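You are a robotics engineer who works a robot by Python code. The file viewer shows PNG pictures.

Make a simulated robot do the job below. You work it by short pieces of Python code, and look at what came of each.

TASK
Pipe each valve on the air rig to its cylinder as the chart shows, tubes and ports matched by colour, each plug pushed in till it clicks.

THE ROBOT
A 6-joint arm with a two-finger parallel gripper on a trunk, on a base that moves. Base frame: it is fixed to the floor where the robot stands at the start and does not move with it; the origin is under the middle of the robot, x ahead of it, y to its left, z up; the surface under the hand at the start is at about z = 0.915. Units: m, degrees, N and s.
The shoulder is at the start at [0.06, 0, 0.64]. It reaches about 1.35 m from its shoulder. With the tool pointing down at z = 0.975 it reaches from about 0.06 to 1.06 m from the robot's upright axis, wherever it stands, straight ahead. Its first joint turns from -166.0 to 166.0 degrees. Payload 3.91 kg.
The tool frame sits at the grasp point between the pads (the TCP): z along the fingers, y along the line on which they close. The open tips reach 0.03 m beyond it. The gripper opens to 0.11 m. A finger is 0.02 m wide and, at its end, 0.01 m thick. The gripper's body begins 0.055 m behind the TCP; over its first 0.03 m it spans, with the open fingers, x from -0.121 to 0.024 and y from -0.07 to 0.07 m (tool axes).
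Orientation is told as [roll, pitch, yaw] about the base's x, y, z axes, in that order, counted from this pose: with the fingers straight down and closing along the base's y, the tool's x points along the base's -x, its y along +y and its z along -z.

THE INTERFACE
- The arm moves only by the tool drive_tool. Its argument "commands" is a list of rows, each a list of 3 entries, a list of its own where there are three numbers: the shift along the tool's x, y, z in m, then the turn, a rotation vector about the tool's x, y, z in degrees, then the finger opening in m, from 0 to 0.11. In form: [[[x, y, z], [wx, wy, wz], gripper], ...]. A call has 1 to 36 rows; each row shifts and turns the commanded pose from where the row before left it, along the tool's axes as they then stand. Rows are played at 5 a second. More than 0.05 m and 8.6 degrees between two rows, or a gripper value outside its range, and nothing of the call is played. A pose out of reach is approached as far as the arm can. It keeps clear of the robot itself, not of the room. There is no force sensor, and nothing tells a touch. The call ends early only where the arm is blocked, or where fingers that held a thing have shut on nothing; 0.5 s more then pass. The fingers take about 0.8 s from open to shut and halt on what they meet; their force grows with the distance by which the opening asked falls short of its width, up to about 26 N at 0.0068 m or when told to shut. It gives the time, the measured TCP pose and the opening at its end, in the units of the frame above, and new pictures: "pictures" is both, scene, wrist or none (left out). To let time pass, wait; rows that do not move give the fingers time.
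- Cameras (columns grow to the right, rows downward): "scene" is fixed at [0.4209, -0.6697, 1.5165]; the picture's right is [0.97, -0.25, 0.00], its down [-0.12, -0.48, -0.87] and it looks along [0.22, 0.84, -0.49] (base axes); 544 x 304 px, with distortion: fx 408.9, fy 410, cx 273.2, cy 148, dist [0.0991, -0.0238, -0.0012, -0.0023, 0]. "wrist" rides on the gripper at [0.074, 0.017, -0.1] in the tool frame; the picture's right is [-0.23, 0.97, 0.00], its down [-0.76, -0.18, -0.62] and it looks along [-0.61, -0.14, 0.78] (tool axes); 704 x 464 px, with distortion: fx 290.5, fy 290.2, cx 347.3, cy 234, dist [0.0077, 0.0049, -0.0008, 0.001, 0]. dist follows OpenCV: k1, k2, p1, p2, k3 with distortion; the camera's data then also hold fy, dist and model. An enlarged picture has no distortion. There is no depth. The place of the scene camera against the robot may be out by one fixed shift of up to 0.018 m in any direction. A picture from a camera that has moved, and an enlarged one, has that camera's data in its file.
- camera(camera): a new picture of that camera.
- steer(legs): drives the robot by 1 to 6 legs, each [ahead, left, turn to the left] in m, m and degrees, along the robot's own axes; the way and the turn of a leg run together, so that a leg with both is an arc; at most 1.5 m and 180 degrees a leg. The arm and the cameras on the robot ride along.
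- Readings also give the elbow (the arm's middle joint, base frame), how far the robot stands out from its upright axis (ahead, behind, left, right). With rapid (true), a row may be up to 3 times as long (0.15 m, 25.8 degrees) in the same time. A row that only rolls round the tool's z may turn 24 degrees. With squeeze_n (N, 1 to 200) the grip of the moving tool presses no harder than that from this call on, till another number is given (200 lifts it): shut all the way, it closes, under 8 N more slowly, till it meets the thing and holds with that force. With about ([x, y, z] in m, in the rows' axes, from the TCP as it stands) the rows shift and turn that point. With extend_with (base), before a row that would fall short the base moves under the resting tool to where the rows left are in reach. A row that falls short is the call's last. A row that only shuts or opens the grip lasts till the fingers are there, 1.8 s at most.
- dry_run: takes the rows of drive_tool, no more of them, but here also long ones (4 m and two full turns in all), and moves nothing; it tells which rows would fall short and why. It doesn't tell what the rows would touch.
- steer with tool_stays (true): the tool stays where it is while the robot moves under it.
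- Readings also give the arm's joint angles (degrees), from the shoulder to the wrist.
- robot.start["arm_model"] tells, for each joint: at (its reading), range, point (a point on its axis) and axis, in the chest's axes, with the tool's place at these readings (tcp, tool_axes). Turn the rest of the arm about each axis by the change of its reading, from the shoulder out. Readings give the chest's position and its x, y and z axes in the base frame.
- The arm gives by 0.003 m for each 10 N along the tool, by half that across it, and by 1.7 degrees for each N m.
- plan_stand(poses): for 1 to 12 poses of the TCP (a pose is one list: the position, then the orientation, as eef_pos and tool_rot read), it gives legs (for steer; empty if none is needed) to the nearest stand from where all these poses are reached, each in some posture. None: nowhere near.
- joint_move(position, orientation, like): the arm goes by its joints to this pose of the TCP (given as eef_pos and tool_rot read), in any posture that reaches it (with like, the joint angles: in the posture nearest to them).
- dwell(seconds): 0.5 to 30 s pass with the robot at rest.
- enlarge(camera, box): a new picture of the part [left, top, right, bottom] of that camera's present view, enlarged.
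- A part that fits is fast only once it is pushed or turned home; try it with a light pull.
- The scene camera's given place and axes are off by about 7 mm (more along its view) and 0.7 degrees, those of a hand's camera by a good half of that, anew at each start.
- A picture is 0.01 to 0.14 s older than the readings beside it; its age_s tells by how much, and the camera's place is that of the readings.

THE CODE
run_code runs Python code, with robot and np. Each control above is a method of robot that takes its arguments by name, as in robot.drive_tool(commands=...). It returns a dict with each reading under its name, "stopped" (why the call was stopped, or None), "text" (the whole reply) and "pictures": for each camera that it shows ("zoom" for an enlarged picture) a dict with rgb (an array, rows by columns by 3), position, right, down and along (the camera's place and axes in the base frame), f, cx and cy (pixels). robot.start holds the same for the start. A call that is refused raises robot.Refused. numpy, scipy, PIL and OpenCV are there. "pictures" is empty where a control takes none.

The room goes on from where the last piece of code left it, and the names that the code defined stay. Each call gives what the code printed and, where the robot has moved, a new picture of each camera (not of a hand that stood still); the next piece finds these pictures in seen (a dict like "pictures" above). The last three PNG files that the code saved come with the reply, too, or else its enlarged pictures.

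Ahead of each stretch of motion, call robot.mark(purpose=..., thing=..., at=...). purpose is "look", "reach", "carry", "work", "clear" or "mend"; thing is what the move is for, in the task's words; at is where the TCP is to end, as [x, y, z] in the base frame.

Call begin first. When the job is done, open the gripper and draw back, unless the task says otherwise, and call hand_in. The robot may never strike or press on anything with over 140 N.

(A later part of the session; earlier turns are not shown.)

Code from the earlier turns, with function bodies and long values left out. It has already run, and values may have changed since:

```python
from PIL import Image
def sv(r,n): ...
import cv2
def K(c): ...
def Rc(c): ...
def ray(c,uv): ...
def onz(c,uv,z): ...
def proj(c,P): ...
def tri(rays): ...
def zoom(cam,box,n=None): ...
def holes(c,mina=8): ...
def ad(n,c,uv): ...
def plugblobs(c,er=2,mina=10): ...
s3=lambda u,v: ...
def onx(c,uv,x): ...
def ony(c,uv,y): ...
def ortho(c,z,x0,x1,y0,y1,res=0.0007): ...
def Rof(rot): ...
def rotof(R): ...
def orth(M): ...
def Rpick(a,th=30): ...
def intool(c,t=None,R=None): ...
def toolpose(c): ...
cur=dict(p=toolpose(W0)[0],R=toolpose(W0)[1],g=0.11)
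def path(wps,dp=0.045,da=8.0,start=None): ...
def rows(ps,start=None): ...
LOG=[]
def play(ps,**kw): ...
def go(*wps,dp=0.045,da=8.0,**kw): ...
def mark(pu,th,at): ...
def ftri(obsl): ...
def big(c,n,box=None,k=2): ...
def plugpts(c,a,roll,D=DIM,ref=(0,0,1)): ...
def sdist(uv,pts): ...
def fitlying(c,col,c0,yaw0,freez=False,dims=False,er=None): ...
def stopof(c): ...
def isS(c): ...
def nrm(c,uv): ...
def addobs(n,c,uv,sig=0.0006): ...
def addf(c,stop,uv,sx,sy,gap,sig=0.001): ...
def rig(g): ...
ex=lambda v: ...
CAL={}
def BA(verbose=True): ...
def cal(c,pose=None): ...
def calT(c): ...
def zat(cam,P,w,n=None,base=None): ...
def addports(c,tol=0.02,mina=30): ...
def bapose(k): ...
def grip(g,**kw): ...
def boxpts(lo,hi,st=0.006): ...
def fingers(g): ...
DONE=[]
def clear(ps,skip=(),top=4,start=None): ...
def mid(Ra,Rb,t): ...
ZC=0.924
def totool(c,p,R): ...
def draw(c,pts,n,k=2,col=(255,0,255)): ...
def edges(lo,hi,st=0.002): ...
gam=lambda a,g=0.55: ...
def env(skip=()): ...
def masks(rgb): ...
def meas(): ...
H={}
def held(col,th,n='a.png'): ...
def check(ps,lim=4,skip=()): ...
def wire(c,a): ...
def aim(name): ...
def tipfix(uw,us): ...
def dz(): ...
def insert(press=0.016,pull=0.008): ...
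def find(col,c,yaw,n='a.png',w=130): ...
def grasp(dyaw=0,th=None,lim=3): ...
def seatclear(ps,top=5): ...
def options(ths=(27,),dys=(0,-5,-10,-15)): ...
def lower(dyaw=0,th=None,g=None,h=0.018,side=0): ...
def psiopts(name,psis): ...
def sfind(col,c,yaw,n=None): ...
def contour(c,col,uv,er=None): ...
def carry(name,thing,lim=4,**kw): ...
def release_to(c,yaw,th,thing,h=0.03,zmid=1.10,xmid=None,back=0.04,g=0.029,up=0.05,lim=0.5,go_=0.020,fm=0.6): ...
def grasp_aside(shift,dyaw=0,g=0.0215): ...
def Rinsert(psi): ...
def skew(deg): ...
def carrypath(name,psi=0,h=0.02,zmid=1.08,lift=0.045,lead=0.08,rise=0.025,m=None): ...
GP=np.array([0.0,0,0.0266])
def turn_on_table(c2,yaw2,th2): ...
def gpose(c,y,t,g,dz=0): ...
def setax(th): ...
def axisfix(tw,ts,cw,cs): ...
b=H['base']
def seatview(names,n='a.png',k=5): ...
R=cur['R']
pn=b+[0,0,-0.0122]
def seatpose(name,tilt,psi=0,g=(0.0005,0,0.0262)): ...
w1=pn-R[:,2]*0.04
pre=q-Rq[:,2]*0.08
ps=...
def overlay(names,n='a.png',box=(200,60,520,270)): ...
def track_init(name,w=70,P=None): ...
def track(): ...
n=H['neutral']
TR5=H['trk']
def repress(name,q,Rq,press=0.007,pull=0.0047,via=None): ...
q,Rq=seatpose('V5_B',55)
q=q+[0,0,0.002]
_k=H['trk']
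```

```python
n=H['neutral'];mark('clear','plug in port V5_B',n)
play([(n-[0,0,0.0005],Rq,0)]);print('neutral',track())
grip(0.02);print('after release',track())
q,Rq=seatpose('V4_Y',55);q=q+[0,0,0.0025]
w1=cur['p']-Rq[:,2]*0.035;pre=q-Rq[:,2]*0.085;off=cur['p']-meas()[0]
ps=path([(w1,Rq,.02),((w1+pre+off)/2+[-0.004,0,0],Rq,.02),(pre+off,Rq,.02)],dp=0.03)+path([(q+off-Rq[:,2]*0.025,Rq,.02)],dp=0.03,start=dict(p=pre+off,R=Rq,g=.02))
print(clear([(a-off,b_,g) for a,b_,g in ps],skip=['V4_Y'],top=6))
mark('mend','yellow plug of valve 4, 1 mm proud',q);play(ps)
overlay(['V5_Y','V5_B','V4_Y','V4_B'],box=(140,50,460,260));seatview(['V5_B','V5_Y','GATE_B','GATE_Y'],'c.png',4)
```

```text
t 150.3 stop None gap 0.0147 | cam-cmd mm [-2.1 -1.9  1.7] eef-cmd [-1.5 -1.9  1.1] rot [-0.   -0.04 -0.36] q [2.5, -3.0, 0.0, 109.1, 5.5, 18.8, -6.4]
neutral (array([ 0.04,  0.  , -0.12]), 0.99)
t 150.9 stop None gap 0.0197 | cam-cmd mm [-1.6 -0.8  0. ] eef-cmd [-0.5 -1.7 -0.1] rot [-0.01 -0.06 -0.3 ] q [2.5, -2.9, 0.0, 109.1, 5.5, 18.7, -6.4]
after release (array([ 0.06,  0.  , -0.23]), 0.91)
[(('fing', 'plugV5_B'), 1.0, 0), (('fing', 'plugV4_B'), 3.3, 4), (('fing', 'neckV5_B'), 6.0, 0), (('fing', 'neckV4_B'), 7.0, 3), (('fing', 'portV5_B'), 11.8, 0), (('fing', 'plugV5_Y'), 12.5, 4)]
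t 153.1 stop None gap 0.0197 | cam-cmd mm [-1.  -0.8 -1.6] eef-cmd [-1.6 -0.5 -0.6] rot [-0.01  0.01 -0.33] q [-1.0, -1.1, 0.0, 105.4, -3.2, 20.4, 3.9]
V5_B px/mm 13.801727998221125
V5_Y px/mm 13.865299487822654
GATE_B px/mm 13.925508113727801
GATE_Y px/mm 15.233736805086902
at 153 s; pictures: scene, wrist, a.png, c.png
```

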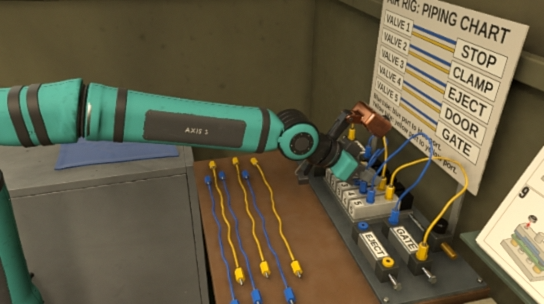

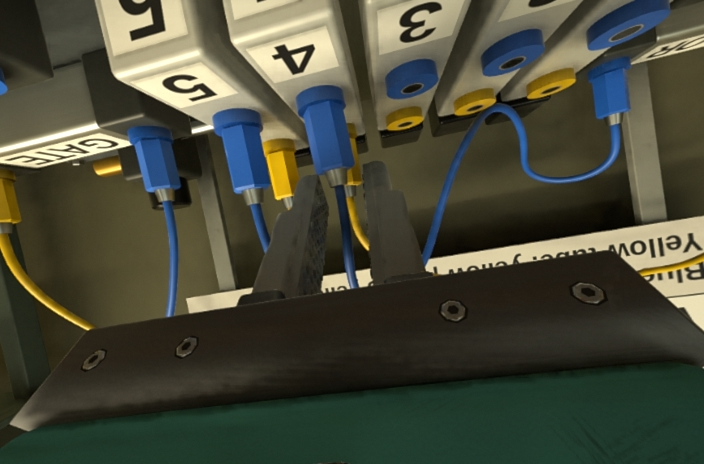

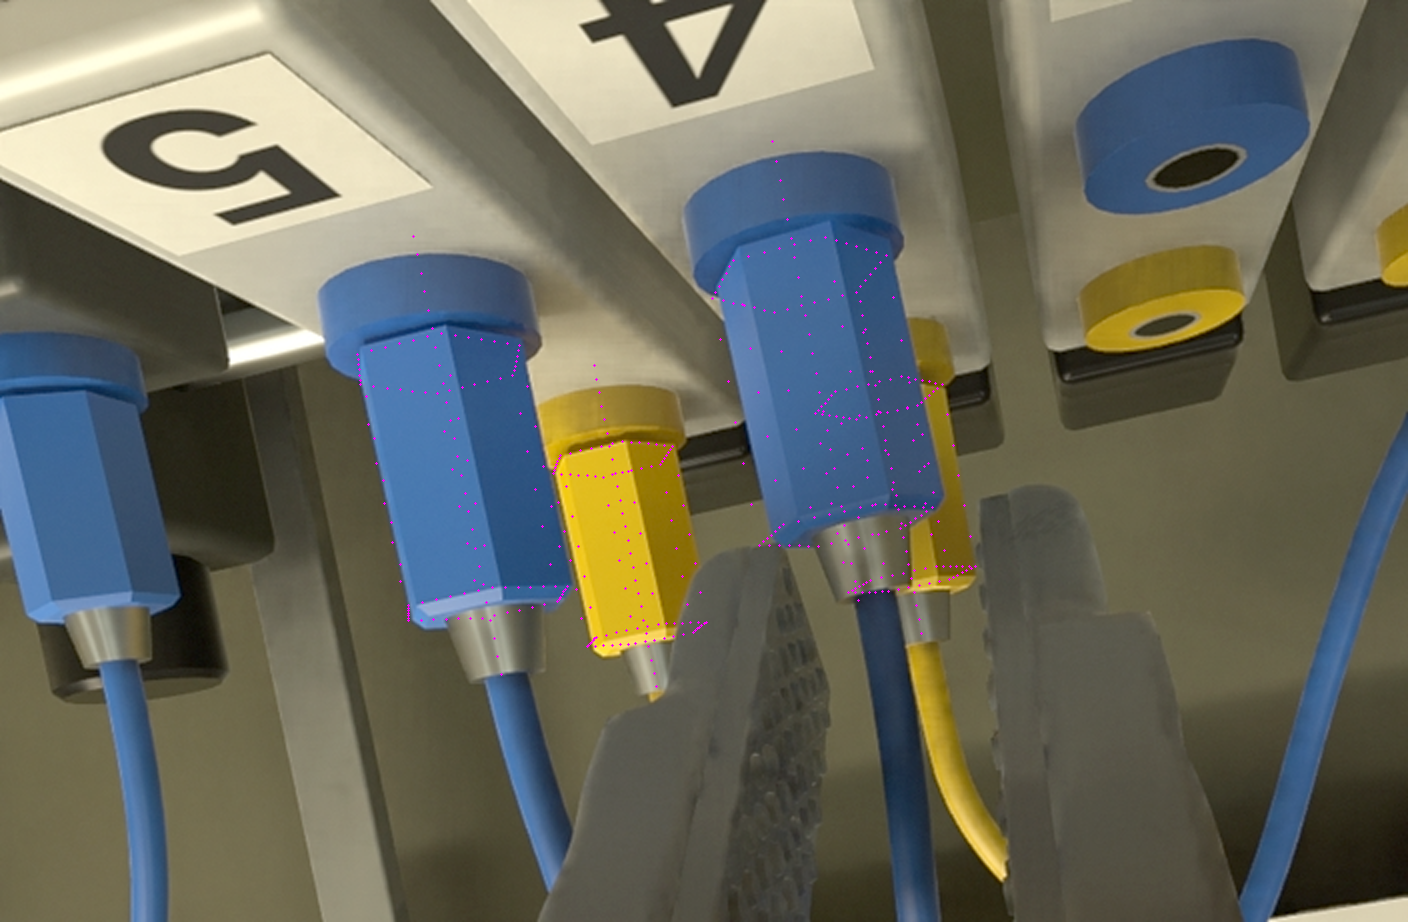

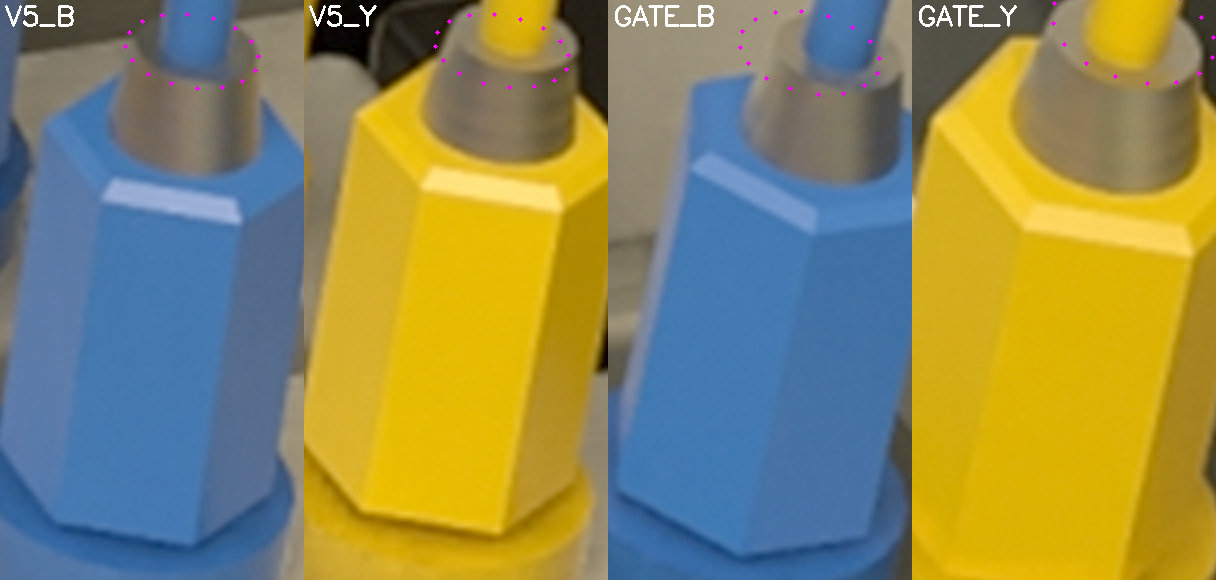

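```python
name='V4_Y';off=cur['p']-meas()[0];q=seatpose(name,55)[0]+[0,0,0.0025]+off
play([(q-Rq[:,2]*0.012,Rq,.02),(q,Rq,.02)]);grip(0)
track_init(name,P=CAL['P'][name]+[0,0,0.028])
mark('work','press the plug in port V4_Y home',q)
play([(q-[0,0,0.004],Rq,0),(q-[0,0,0.0075],Rq,0),(q-[0,0,0.0075],Rq,0)]);m=track();print('  pressed',m)
n=q+[0,0,np.clip(m[0][2]*1e-3,-0.002,0)]
play([(n,Rq,0),(n,Rq,0)]);print('  neutral',track())
mark('work','light pull on the plug in port V4_Y',n)
play([(n+[0,0,0.003],Rq,0),(n+[0,0,0.003],Rq,0)]);print('  pull 3',track())
H.update(neutral=n,name=name)
```

```text
t 154.0 stop None gap 0.0197 | cam-cmd mm [ 0.7 -0.9  0.1] eef-cmd [-1.  -1.4 -0.2] rot [ 0.05  0.06 -0.21] q [-0.9, 1.1, 0.0, 104.5, -3.2, 19.2, 3.7]
t 154.6 stop None gap 0.0147 | cam-cmd mm [ 0.8 -0.6  0.1] eef-cmd [-0.9 -1.2 -0.3] rot [ 0.06  0.03 -0.21] q [-1.0, 1.1, 0.0, 104.4, -3.2, 19.2, 3.8]
t 155.3 stop None gap 0.0145 | cam-cmd mm [-0.1 -0.9  4.4] eef-cmd [-0.5 -1.8  4.3] rot [ 0.05 -0.83 -0.15] q [-0.9, 1.1, 0.0, 105.0, -3.0, 18.0, 3.6]
  pressed (array([-0.71,  0.  , -1.47]), 0.98)
t 155.9 stop None gap 0.0145 | cam-cmd mm [ 0.1 -2.5 -1.5] eef-cmd [-0.2 -1.8 -1.5] rot [ 0.07 -0.22 -0.28] q [-0.9, 1.1, 0.0, 104.7, -2.9, 18.7, 3.5]
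  neutral (array([-0.51,  0.  , -1.43]), 0.97)
t 156.3 stop None gap 0.0145 | cam-cmd mm [ 0.7 -0.5 -3.9] eef-cmd [-0.3 -1.6 -4.3] rot [ 0.06  0.33 -0.2 ] q [-0.9, 1.2, 0.0, 104.4, -2.8, 19.4, 3.4]
  pull 3 (array([-0.11,  0.  , -1.36]), 0.98)
at 156 s; pictures: scene, wrist, 450_zoom.png, 452_zoom.png, 454_zoom.png
```

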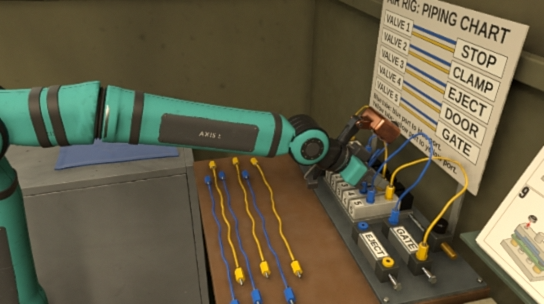

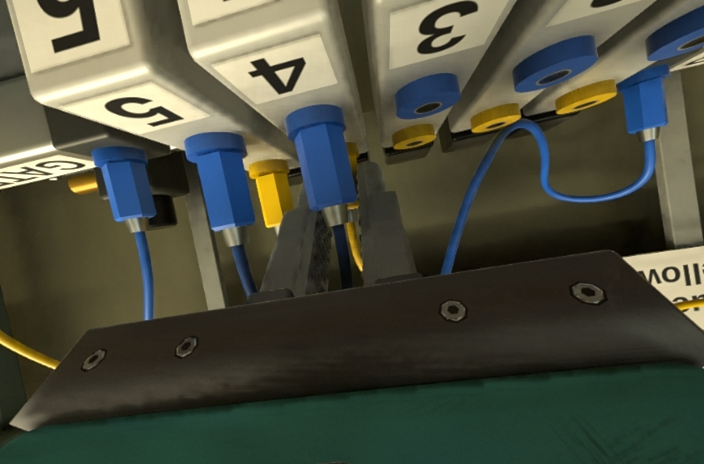

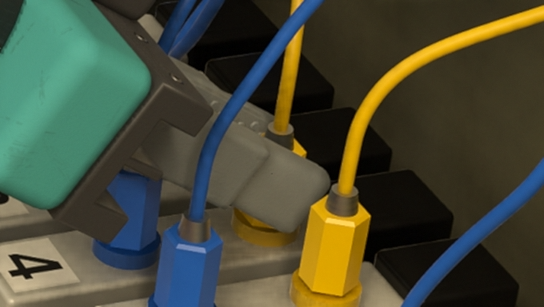

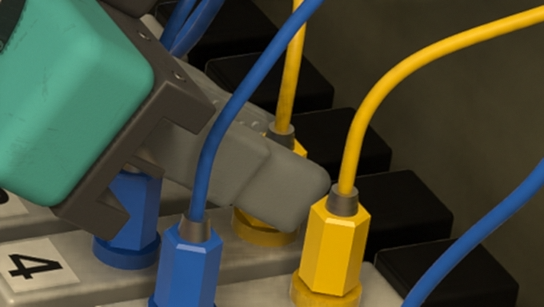

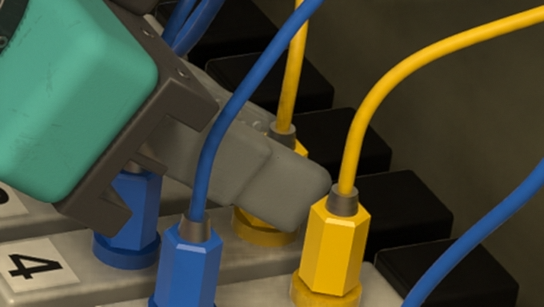

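```python
mark('clear','plug in port V4_Y',n)
play([(n-[0,0,0.0015],Rq,0)]);print('neutral',track())
grip(0.02);print('after release',track())
z=zoom('wrist',[560,50,704,145]);Image.fromarray(gam(z['rgb'],.7)).save('a.png')
z=zoom('wrist',[80,100,320,260]);Image.fromarray(gam(z['rgb'],.7)).resize((1408,922),Image.BICUBIC).save('b.png')
```

```text
t 156.8 stop None gap 0.0144 | cam-cmd mm [ 0.6 -0.8  0.9] eef-cmd [-0.5 -1.6  0.1] rot [ 0.13  0.02 -0.28] q [-0.9, 1.1, 0.0, 104.6, -2.8, 19.0, 3.4]
neutral (array([-0.36,  0.  , -1.33]), 0.98)
t 157.4 stop None gap 0.0196 | cam-cmd mm [ 0.2 -1.7 -1.2] eef-cmd [-1.4 -2.2 -0.3] rot [ 0.17 -0.14 -0.25] q [-0.9, 1.1, 0.0, 104.8, -2.6, 18.7, 3.3]
after release (array([-0.36,  0.  , -1.35]), 0.75)
at 157 s; pictures: scene, wrist, a.png, b.png
```

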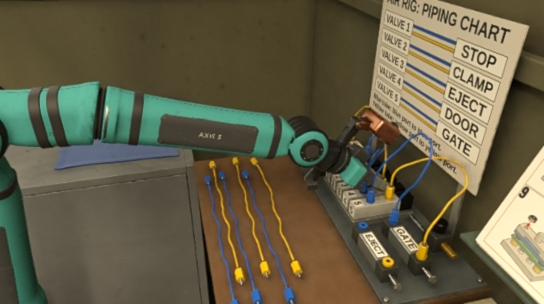

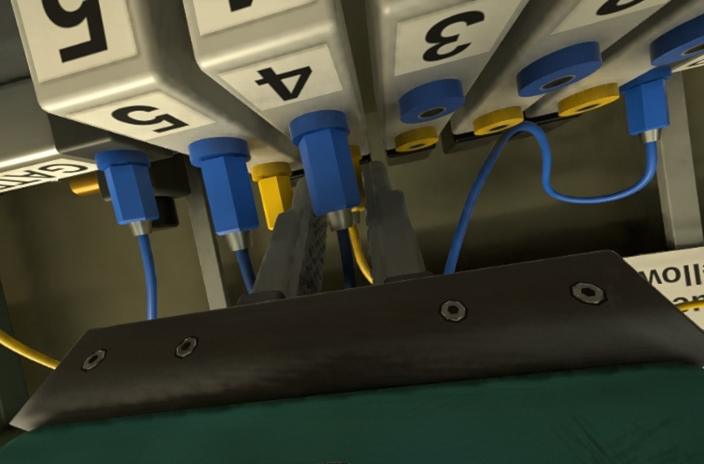

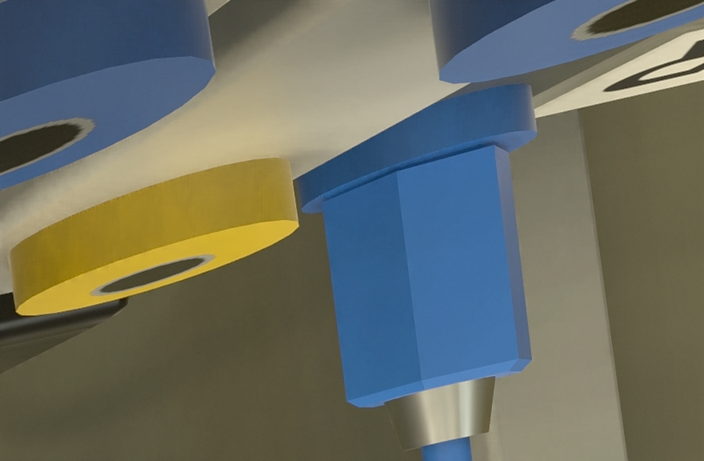

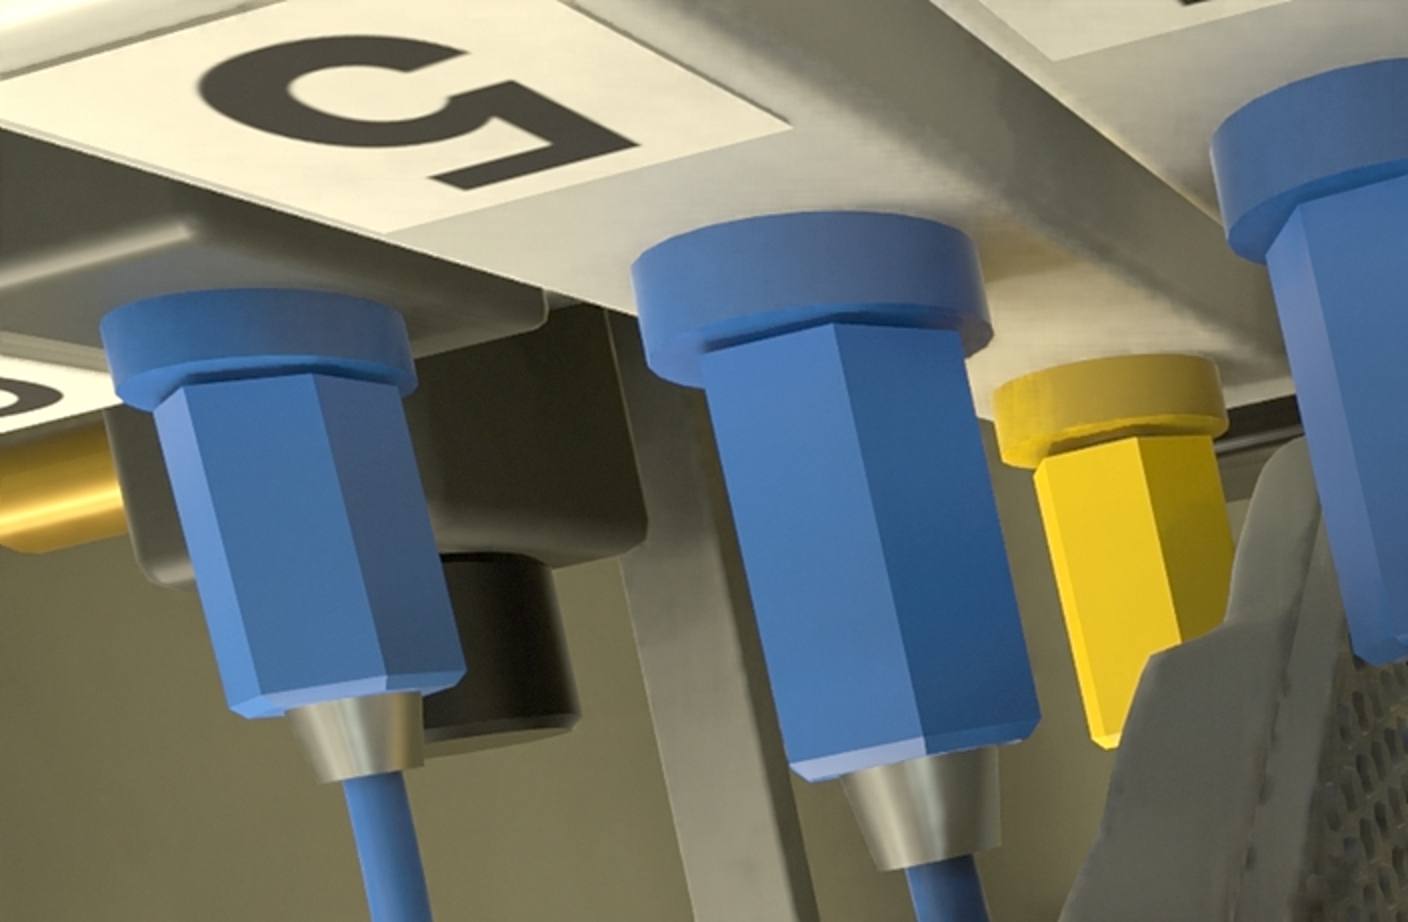

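```python
def press_only(name,shift=(0,0,0),press=0.007):
    q=cur['p'].copy();R=cur['R'];grip(0);track_init(name,P=CAL['P'][name]+[0,0,0.028]);s=np.array(shift)
    mark('work','press the plug in port '+name+' home',q)
    play([(q+s-[0,0,0.004],R,0),(q+s-[0,0,press],R,0),(q+s-[0,0,press],R,0)]);m=track();print('  pressed',m)
    n=q+s+[0,0,np.clip(m[0][2]*1e-3,-0.002,0)-0.001]
    mark('clear','plug in port '+name,n);play([(n,R,0),(n,R,.02)]);print('  released',track());H.update(neutral=n,name=name)
off=cur['p']-meas()[0];off[1]=0.0018
q=seatpose('V5_Y',55)[0]+[0,0,0.002];w1=cur['p']-Rq[:,2]*0.08;pre=q-Rq[:,2]*0.08+off
ps=path([(w1,Rq,.02)],dp=.04)+[((w1+pre)/2-Rq[:,2]*0.006,Rq,.02),(pre,Rq,.02)]+path([(q+off-Rq[:,2]*0.022,Rq,.02)],dp=0.03,start=dict(p=pre,R=Rq,g=.02))
mark('mend','yellow plug of valve 5, eased out 1 mm',q);play(ps)
off=cur['p']-meas()[0];play([(q+off-Rq[:,2]*0.012,Rq,.02),(q+off,Rq,.02)]);press_only('V5_Y')
q=seatpose('V5_B',55)[0]+[0,0,0.002];off=cur['p']-meas()[0]
mark('mend','blue plug of valve 5, eased out 0.6 mm',q);play([(q+off+[0.02,0,0.001],Rq,.02),(q+off,Rq,.02)]);press_only('V5_B')
q=seatpose('GATE_B',55)[0]+[0.001,0,0.002];off=cur['p']-meas()[0];w1=cur['p']-Rq[:,2]*0.035;pre=q+off-Rq[:,2]*0.05
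ps=path([(w1,Rq,.02),(w1+[-0.004,-0.03,0.002],Rq,.02),(pre,Rq,.02),(q+off-Rq[:,2]*0.022,Rq,.02)],dp=0.033)
print(clear([(a-off,b_,g) for a,b_,g in ps],skip=['V5_B','GATE_B']))
mark('mend','blue plug at GATE, eased out 0.7 mm',q);play(ps)
seatview(['V4_Y','V5_Y','V5_B','V4_B'],'c.png',4);overlay(['GATE_B','V5_B'])
```

```text
t 159.1 stop None gap 0.0196 | cam-cmd mm [-1.9 -2.8 -0.8] eef-cmd [-1.9 -1.8 -0. ] rot [ 0.12  0.01 -0.18] q [2.5, -0.9, 0.0, 105.3, 5.5, 20.4, -6.4]
t 160.0 stop None gap 0.0196 | cam-cmd mm [-1.  -1.9 -1.3] eef-cmd [-1.4 -2.5 -0.6] rot [ 0.12 -0.05 -0.23] q [2.4, 1.1, 0.0, 104.6, 5.5, 19.1, -6.3]
t 160.6 stop None gap 0.0149 | cam-cmd mm [-0.9 -2.1 -1.6] eef-cmd [-1.3 -2.7 -0.9] rot [ 0.1  -0.05 -0.24] q [2.4, 1.2, 0.0, 104.6, 5.4, 19.0, -6.2]
t 161.3 stop None gap 0.0149 | cam-cmd mm [-1.  -2.8  3.8] eef-cmd [-0.6 -2.9  2.9] rot [ 0.08 -0.78 -0.22] q [2.4, 1.1, 0.0, 105.0, 5.7, 18.0, -6.5]
  pressed (array([-0.42,  0.  , -1.13]), 0.99)
t 162.1 stop None gap 0.0197 | cam-cmd mm [-0.6 -2.5 -1.1] eef-cmd [-0.1 -2.6 -2.1] rot [ 0.22  0.11 -0.23] q [2.4, 1.2, 0.0, 104.6, 5.6, 19.1, -6.2]
  released (array([-0.57,  0.  , -1.19]), 0.93)
t 163.2 stop None gap 0.0197 | cam-cmd mm [-0.4 -2.1 -2.2] eef-cmd [-0.1 -2.2 -1.3] rot [ 0.34  0.15 -0.31] q [2.5, -3.0, 0.0, 108.8, 6.1, 19.2, -6.7]
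t 163.7 stop None gap 0.0148 | cam-cmd mm [-0.4 -2.1 -1.4] eef-cmd [-0.8 -2.6 -2.3] rot [ 0.3   0.09 -0.33] q [2.5, -3.0, 0.0, 108.9, 5.9, 19.1, -6.6]
t 164.5 stop None gap 0.0145 | cam-cmd mm [-0.5 -2.1  4.8] eef-cmd [-0.7 -2.8  4.9] rot [ 0.24 -0.73 -0.33] q [2.5, -3.1, 0.0, 109.4, 6.1, 18.0, -6.8]
  pressed (array([-0.2 ,  0.  , -1.04]), 0.97)
t 165.4 stop None gap 0.0197 | cam-cmd mm [ 0.1 -1.5 -0.8] eef-cmd [-1.3 -2.1 -1.4] rot [-0.07 -0.08 -0.3 ] q [2.4, -3.1, 0.0, 109.2, 5.1, 18.6, -6.0]
  released (array([-0.09,  0.  , -1.25]), 0.84)
[(('fing', 'plugV4_B'), 5.4, 0), (('fing', 'neckV4_B'), 10.5, 0), (('fing', 'portV5_B'), 15.7, 0), (('fing', 'portV4_B'), 16.3, 0)]
t 166.7 stop None gap 0.0197 | cam-cmd mm [-1.1 -2.3 -0.7] eef-cmd [-1.3 -1.9 -1.8] rot [ 0.19  0.19 -0.15] q [8.5, -1.9, 0.0, 107.9, 19.9, 20.4, -23.3]
V4_Y px/mm 13.537064277396526
V5_Y px/mm 13.865299487822654
V5_B px/mm 13.801727998221125
V4_B px/mm 13.517962793310224
at 167 s; pictures: scene, wrist, c.png, a.png
```

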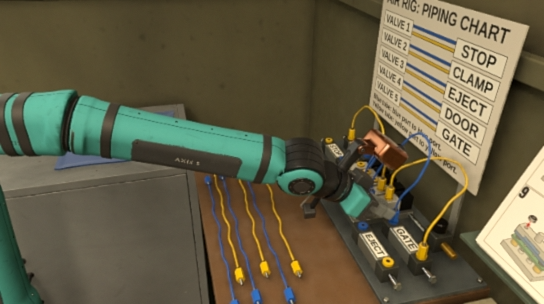

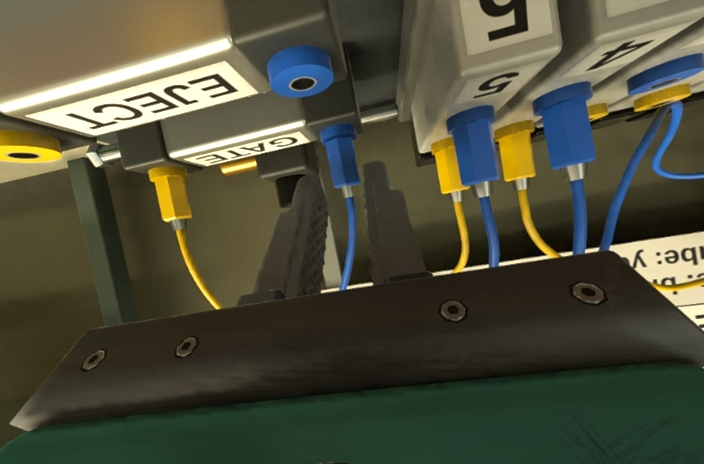

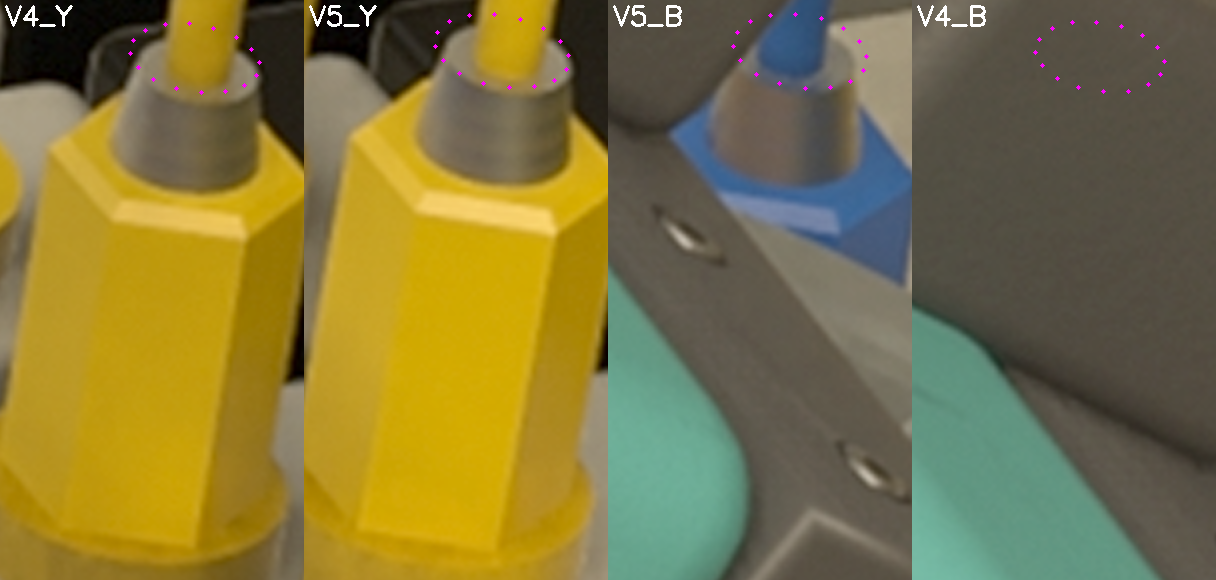

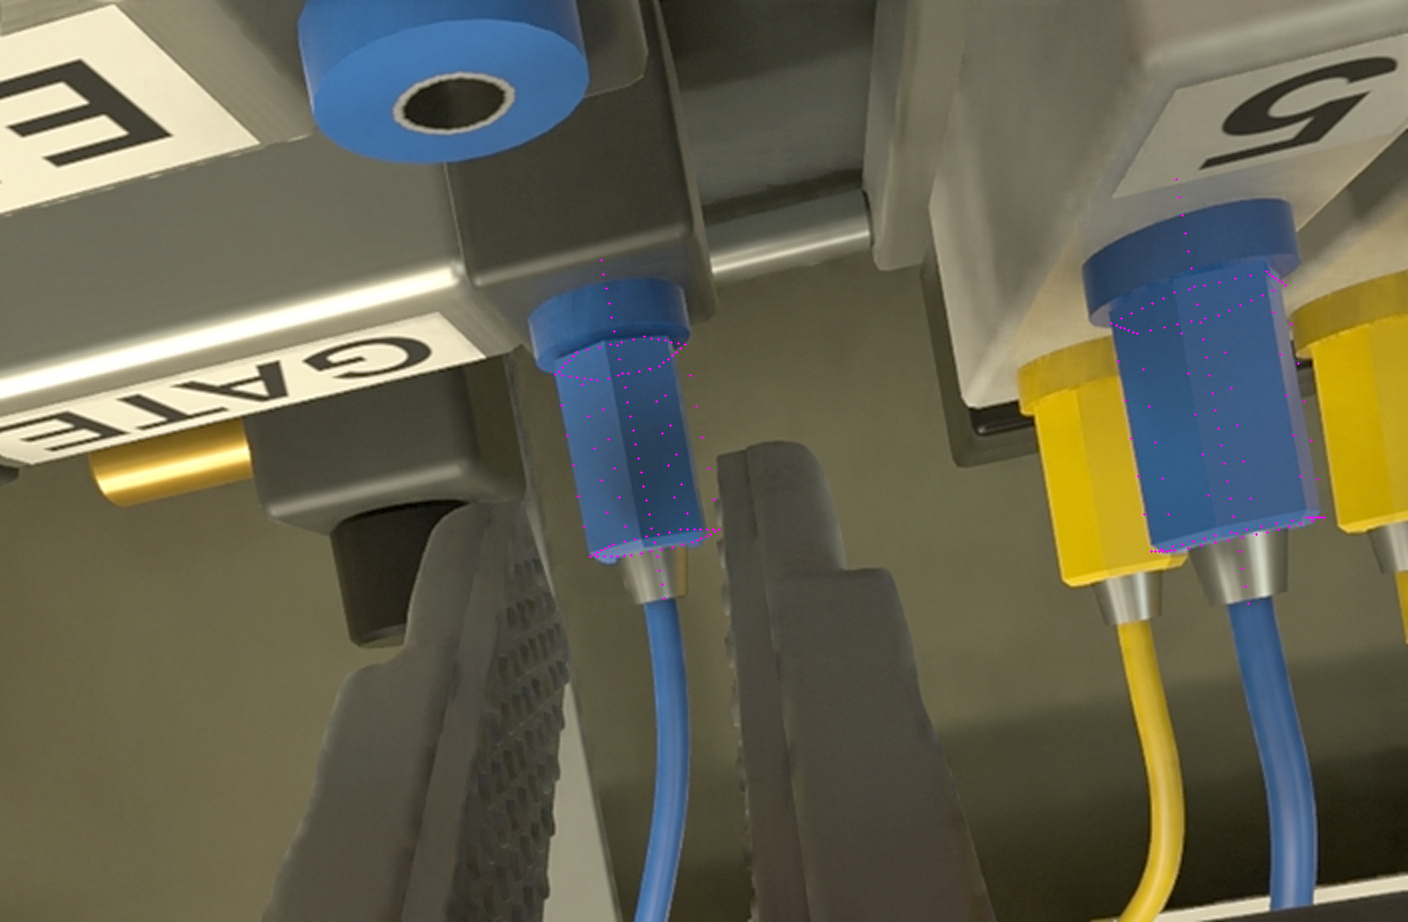

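```python
off=cur['p']-meas()[0];play([(q+off-Rq[:,2]*0.012,Rq,.02),(q+off,Rq,.02)]);press_only('GATE_B',shift=(-0.0008,0,0),press=0.0075)
q,Rd=seatpose('DOOR_B',55,psi=17);q=q+[0,0,0.002];w1=cur['p']-Rq[:,2]*0.05;pre=q-Rd[:,2]*0.11
ps=path([(w1,Rq,.02),(np.array([0.735,-0.03,1.06]),Rq,.02),(np.array([0.74,0.09,1.065]),mid(Rq,Rd,.6),.02),(pre,Rd,.02)])+path([(q-Rd[:,2]*0.022,Rd,.02)],dp=0.033,start=dict(p=pre,R=Rd,g=.02))
check(ps,skip=['GATE_B','DOOR_B']);print(clear([(q,Rd,.02)],skip=['DOOR_B'],start=dict(p=q,R=Rd,g=0)))
mark('mend','blue plug at DOOR, 0.6 mm proud',q);play(ps)
seatview(['GATE_B','V5_Y','V5_B','V4_B'],'c.png',4);overlay(['DOOR_B','DOOR_Y'],box=(240,40,560,250))
```

```text
t 167.6 stop None gap 0.0197 | cam-cmd mm [-2.3 -2.4 -0.7] eef-cmd [-2.8 -2.8 -0.9] rot [ 0.13  0.08 -0.26] q [8.2, 0.0, 0.0, 107.2, 20.5, 19.0, -23.9]
t 168.6 stop None gap 0.0131 | cam-cmd mm [-2.2 -2.2 -0.7] eef-cmd [-0.6 -1.9 -2.1] rot [ 0.09  0.2  -0.16] q [8.2, 0.1, 0.0, 107.0, 20.3, 19.1, -23.7]
t 169.3 stop None gap 0.0131 | cam-cmd mm [-0.8 -1.5  6. ] eef-cmd [-2.1 -1.5  5.6] rot [-0.01 -0.94 -0.39] q [8.2, 0.0, 0.0, 107.6, 21.6, 17.7, -25.0]
  pressed (array([-0.58, -0.  , -0.81]), 0.97)
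t 170.1 stop None gap 0.0199 | cam-cmd mm [-0.6 -2.   0.3] eef-cmd [-0.9 -2.4 -1.2] rot [ 0.32  0.03 -0.34] q [8.2, 0.0, 0.0, 107.3, 20.6, 18.8, -23.8]
  released (array([-0.63, -0.  , -1.02]), 0.77)
11 [(('fing', 'portGATE_B'), 18.7, 0), (('fing', 'valves'), 18.7, 10), (('fing', 'GATE'), 20.9, 0), (('fing', 'portDOOR_B'), 21.1, 10)] every row is in reach
[(('fing', 'portDOOR_B'), 5.2, 0), (('fing', 'DOOR'), 10.2, 0), (('cam', 'valves'), 14.8, 0), (('fing', 'valves'), 15.2, 0)]
t 173.0 stop None gap 0.0199 | cam-cmd mm [-0.8 -1.4 -0.6] eef-cmd [-0.4 -1.2 -0.1] rot [ 0.06  0.1  -0.34] q [-10.0, 5.6, 0.0, 99.4, 15.5, 20.7, -18.3]
GATE_B px/mm 13.925508113727801
V5_Y px/mm 13.865299487822654
V5_B px/mm 13.801727998221125
V4_B px/mm 13.517962793310224
at 173 s; pictures: scene, wrist, c.png, a.png
```

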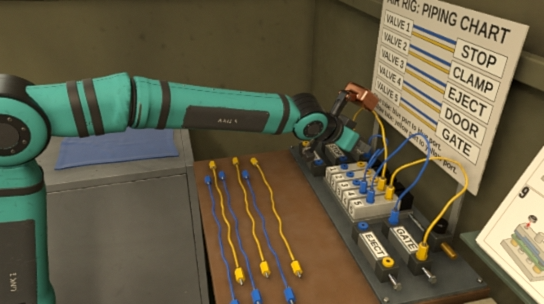

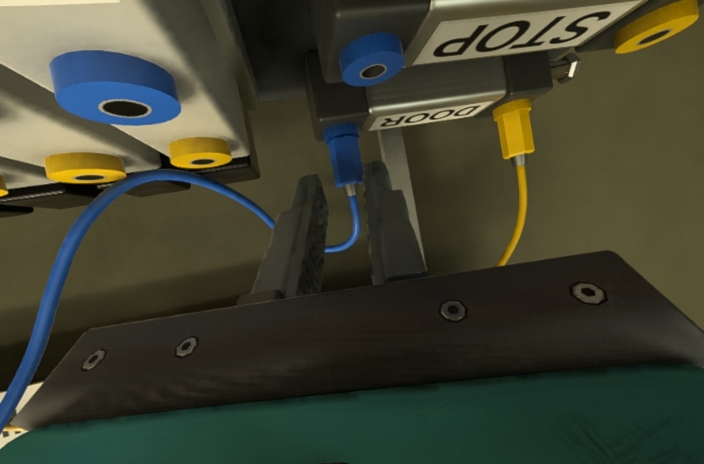

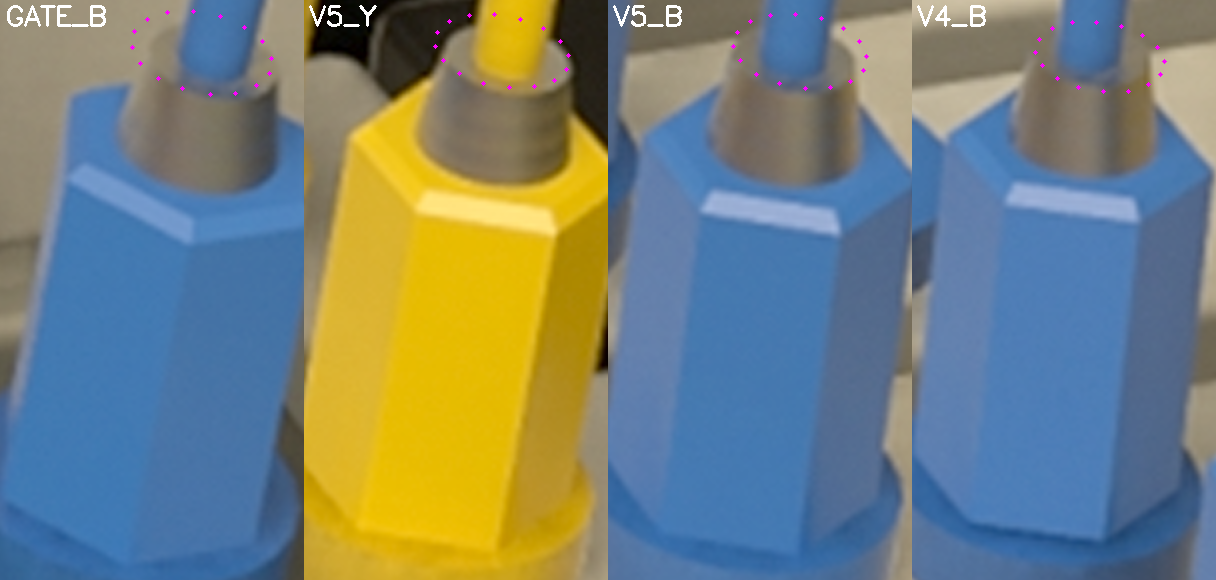

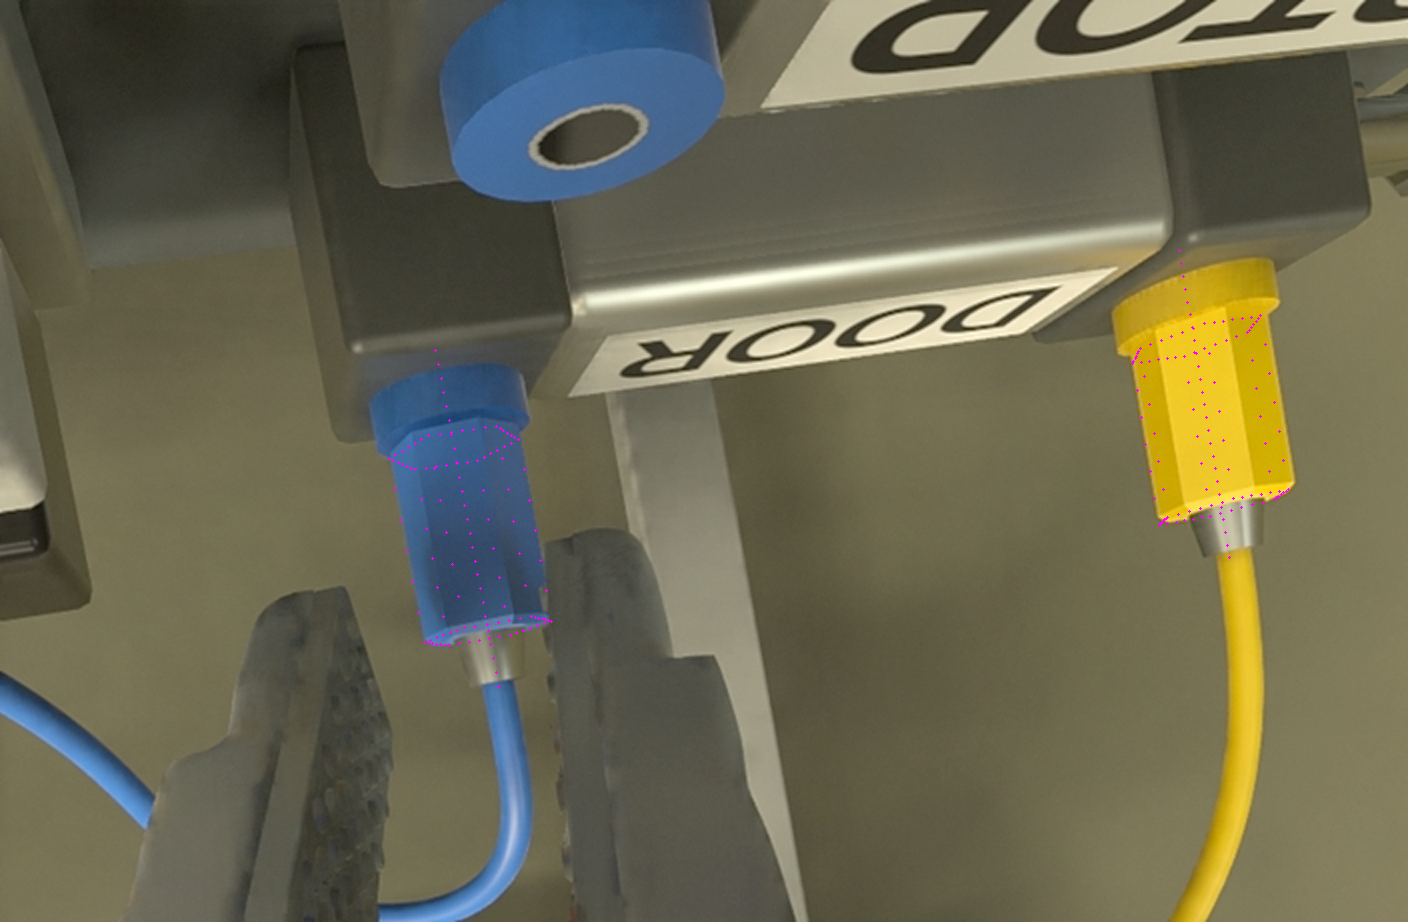

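```python
off=cur['p']-meas()[0]+Rd[:,1]*0.0005;play([(q+off-Rd[:,2]*0.012,Rd,.02),(q+off,Rd,.02)]);press_only('DOOR_B')
def release_to(c,yaw,th,thing,h=0.03,zmid=1.10,xmid=None,back=0.04,g=0.029,up=0.05,lim=0.5,go_=0.020,fm=0.6,out=0.035):
    R=cur['R'];pn=H['neutral'];name=H['name']
    Rg=Rpick([np.cos(np.radians(yaw)),np.sin(np.radians(yaw))],th);end=np.array([c[0],c[1],ZC])-Rg@GP
    hd=R[:,2]*[1,1,0];hd/=np.linalg.norm(hd)
    w1=pn-R[:,2]*back;w2=w1-hd*out+[0,0,up]
    m=w2*(1-fm)+end*fm;m[2]=max(zmid,end[2]+h+0.02)
    if xmid: m[0]=xmid
    wp=[(w2,mid(R,Rg,0.1),go_),(m,mid(R,Rg,0.62),g)]
    if h<0.06: wp.append((end+[0,0,h+0.035],mid(R,Rg,0.97),g))
    ps=path([(w1,R,go_)],dp=0.036,start=dict(p=pn,R=R,g=go_))+path(wp+[(end+[0,0,h],Rg,g)],start=dict(p=w1,R=R,g=go_))
    check(ps,lim=lim,skip=[name])
    if cur['g']<0.01:
        mark('clear','plug in port '+name,w1);play([(pn,R,0),(pn,R,go_)])
    if name not in DONE: DONE.append(name)
    assert LOG[-1]['gap']>0.018
    mark('reach',thing,end);play(ps);H.update(th=th,thing=thing)
o_=np.array([-0.001,-0.0013,-0.0008]);cur['p']=cur['p']+o_;H['neutral']=H['neutral']+o_
c,y=sfind('Y',(0.6085,-0.121),-90)
release_to(c,y,27,'first plug of the yellow tube for valve 1',zmid=1.08,back=0.07,up=0.03,out=0.07,xmid=0.64)
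find('Y',c,y);seatview(['DOOR_B','DOOR_Y','V4_Y','GATE_Y'],'c.png',4)
```

```text
t 173.9 stop None gap 0.0199 | cam-cmd mm [ 0.2 -1.  -0.5] eef-cmd [-0.8 -1.7 -0.7] rot [-0.02  0.11 -0.37] q [-10.3, 7.5, 0.0, 98.4, 15.3, 19.7, -18.0]
t 174.9 stop None gap 0.0146 | cam-cmd mm [ 0.2 -0.5 -0.6] eef-cmd [-0.8 -1.2 -0.8] rot [-0.06  0.06 -0.4 ] q [-10.4, 7.5, 0.0, 98.4, 15.1, 19.7, -17.8]
t 175.7 stop None gap 0.0146 | cam-cmd mm [-0.5 -0.6  5. ] eef-cmd [-1.5 -1.9  5. ] rot [ 0.29 -0.81 -0.35] q [-10.3, 7.5, 0.0, 98.9, 16.8, 18.5, -19.5]
  pressed (array([-0.4 ,  0.  , -0.84]), 0.96)
t 176.9 stop None gap 0.0196 | cam-cmd mm [-0.  -1.4 -2.1] eef-cmd [-0.7 -2.1 -2. ] rot [-0.09 -0.05 -0.35] q [-10.3, 7.6, 0.0, 98.7, 15.9, 19.2, -18.7]
  released (array([-0.57,  0.  , -2.37]), 0.84)
scene [ 0.6089 -0.1212  0.924 ] -91.9 1.06
16 [(('fing', 'portDOOR_B'), 15.2, 0), (('fing', 'DOOR'), 18.0, 0), (('fing', 'valves'), 18.2, 0), (('fing', 'portV1_Y'), 21.8, 0)] every row is in reach
t 180.7 stop None gap 0.0285 | cam-cmd mm [-1.6  2.1 -1.3] eef-cmd [-0.9  1.5 -1.1] rot [ 0.03  0.06 -0.28] q [1.5, -4.1, 0.0, 106.5, -27.6, 79.1, -83.6]
plug [ 0.6095 -0.1216  0.924 ] yaw -90.8 res 0.4 free z [ 0.6094 -0.1216  0.9245] 0.31
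DOOR_B px/mm 11.944555752623122
DOOR_Y px/mm 11.280501217202573
V4_Y px/mm 13.537064277396526
GATE_Y px/mm 15.233736805086902
at 181 s; pictures: scene, wrist, a.png, c.png
```

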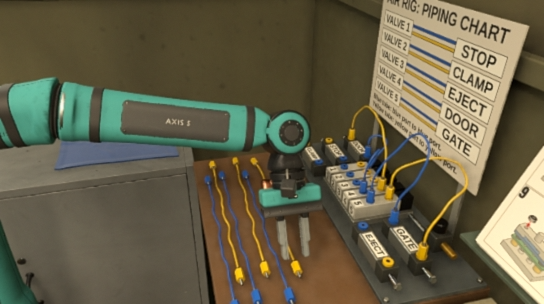

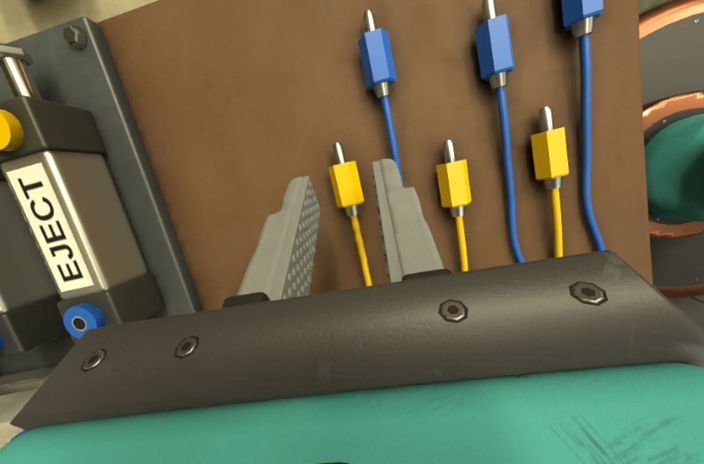

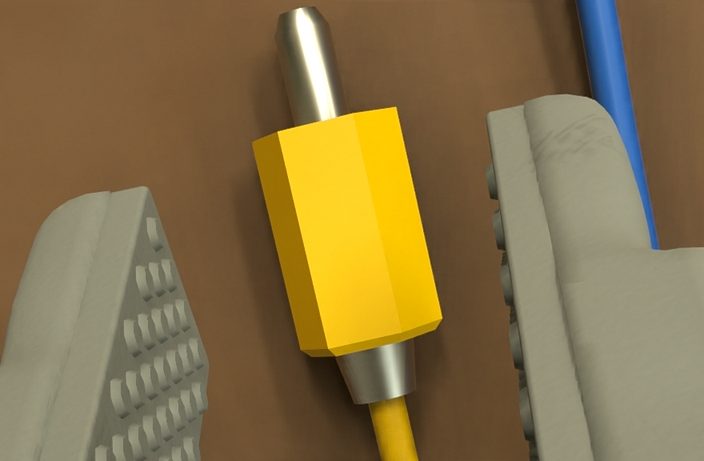

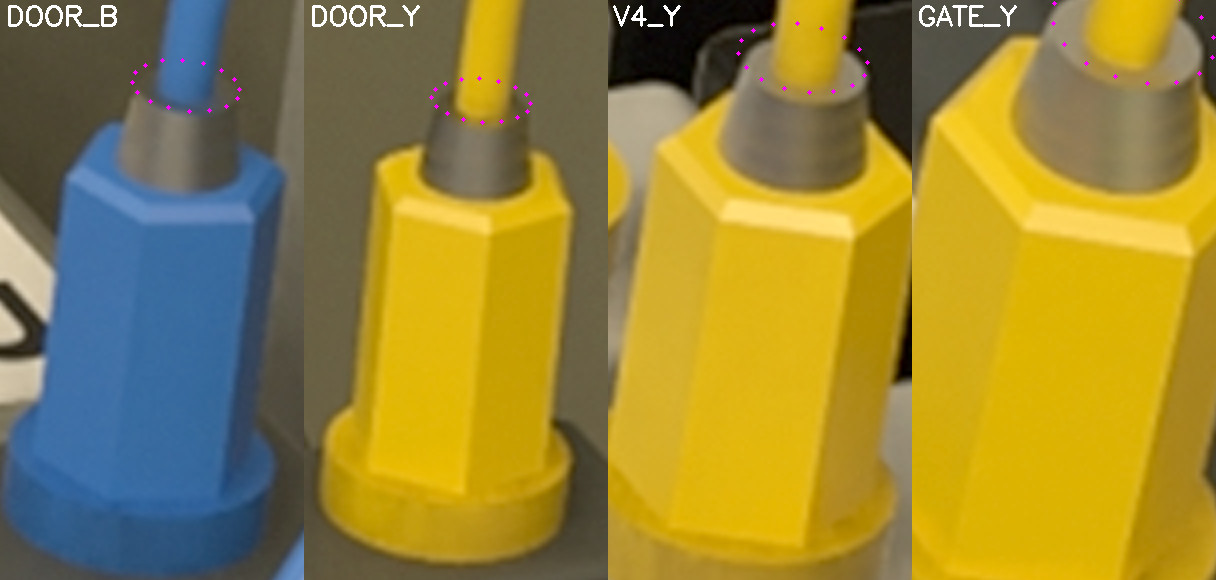

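```python
def insert(press=0.0195,pull=0.0097):
    b=H['base'];R=cur['R'];name=H['name'];z0=dz();top=(cur['p']-b)[2]
    mark('work','push the plug into port '+name+' till it clicks',b-[0,0,0.012])
    play([(b+[0,0,h],R,0) for h in(0.010,0.003,-0.001,-0.005) if h<top-0.002]);d1=dz()-z0
    im=[zoom('wrist',[280,120,410,205])['rgb']]
    if d1>0.0035:
        Image.fromarray(gam(im[0],.7)).save('a.png');raise RuntimeError('stem not in: %.4f'%d1)
    play([(b+[0,0,h],R,0) for h in(-0.010,-0.015,-press,-press)]);d2=dz()-z0;im.append(zoom('wrist',[280,120,410,205])['rgb']);s1=zat('scene',CAL['P'][name]+[0,0,0.02],90)['rgb']
    track_init(name,P=CAL['P'][name]+[0,0,0.027])
    mark('work','light pull on the plug in port '+name,b-[0,0,pull])
    play([(b+[0,0,h],R,0) for h in(-0.012,-pull)]);d3=dz()-z0;im.append(zoom('wrist',[280,120,410,205])['rgb']);s2=zat('scene',CAL['P'][name]+[0,0,0.02],90)['rgb']
    print('give mm: entry %.1f press %.1f pull %.1f; depth pressed %.1f pulled %.1f'%(d1*1e3,d2*1e3,d3*1e3,(press-d2)*1e3,(pull-d3)*1e3),'plug moved',track())
    Image.fromarray(gam(np.concatenate([i[:,100:560] for i in im],1),.7)).save('a.png');Image.fromarray(np.concatenate([s1,s2],1)).save('b.png')
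    H['neutral']=b-[0,0,0.0135]
GP=np.array([0.0006,0,0.0266])
grasp()
carry('V1_Y','yellow tube plug to valve 1 yellow port',m=[0.665,0.0,1.08],lead=0.075,rise=0.025)
```

```text
[(('fing', 'table'), 0.7, 0), (('box', 'table'), 13.4, 0), (('body', 'table'), 64.8, 0), (('body', 'EJECT'), 81.4, 0)]
t 181.7 stop None gap 0.0285 | cam-cmd mm [-1.1  1.6 -1.3] eef-cmd [-1.5  0.2 -1.6] rot [-0.17  0.24 -0.41] q [1.8, -3.6, 0.0, 109.2, -28.0, 75.8, -83.2]
t 182.3 stop None gap 0.0145 | cam-cmd mm [-1.1  1.4 -1.4] eef-cmd [-1.5  0.  -1.8] rot [-0.15  0.29 -0.41] q [1.8, -3.5, 0.0, 109.1, -27.9, 75.9, -83.3]
in hand [-0.2  0.1 25.8] yaw err 0.8 res 2.16
19 [(('fing', 'table'), 23.0, 0), (('fing', 'portV1_Y'), 33.1, 18), (('fing', 'portV2_Y'), 34.1, 18), (('fing', 'valves'), 37.7, 18)] every row is in reach
seated [(('fing', 'portV1_Y'), 2.6, 0), (('fing', 'portV2_Y'), 4.4, 0), (('fing', 'valves'), 5.7, 0), (('fing', 'portV2_B'), 15.8, 0), (('fing', 'portV1_B'), 15.9, 0)]
t 186.7 stop None gap 0.0145 | cam-cmd mm [ 0.1  0.6 -0.8] eef-cmd [-0.7 -0.8 -0.2] rot [-0.18  0.17 -0.17] q [-11.2, 0.5, 0.0, 105.1, -41.3, 15.6, 45.4]
ports ['V1_Y', 'V1_B', 'V2_Y', 'V2_B', 'V3_Y'] fix mm [ 0.2 -0.7  1. ] res 1.9 TIP-PORT [-0.2 -1.  20.4] axis [-0.0019 -0.0027 -1.    ]
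at 187 s; pictures: scene, wrist, a.png, b.png, c.png
```

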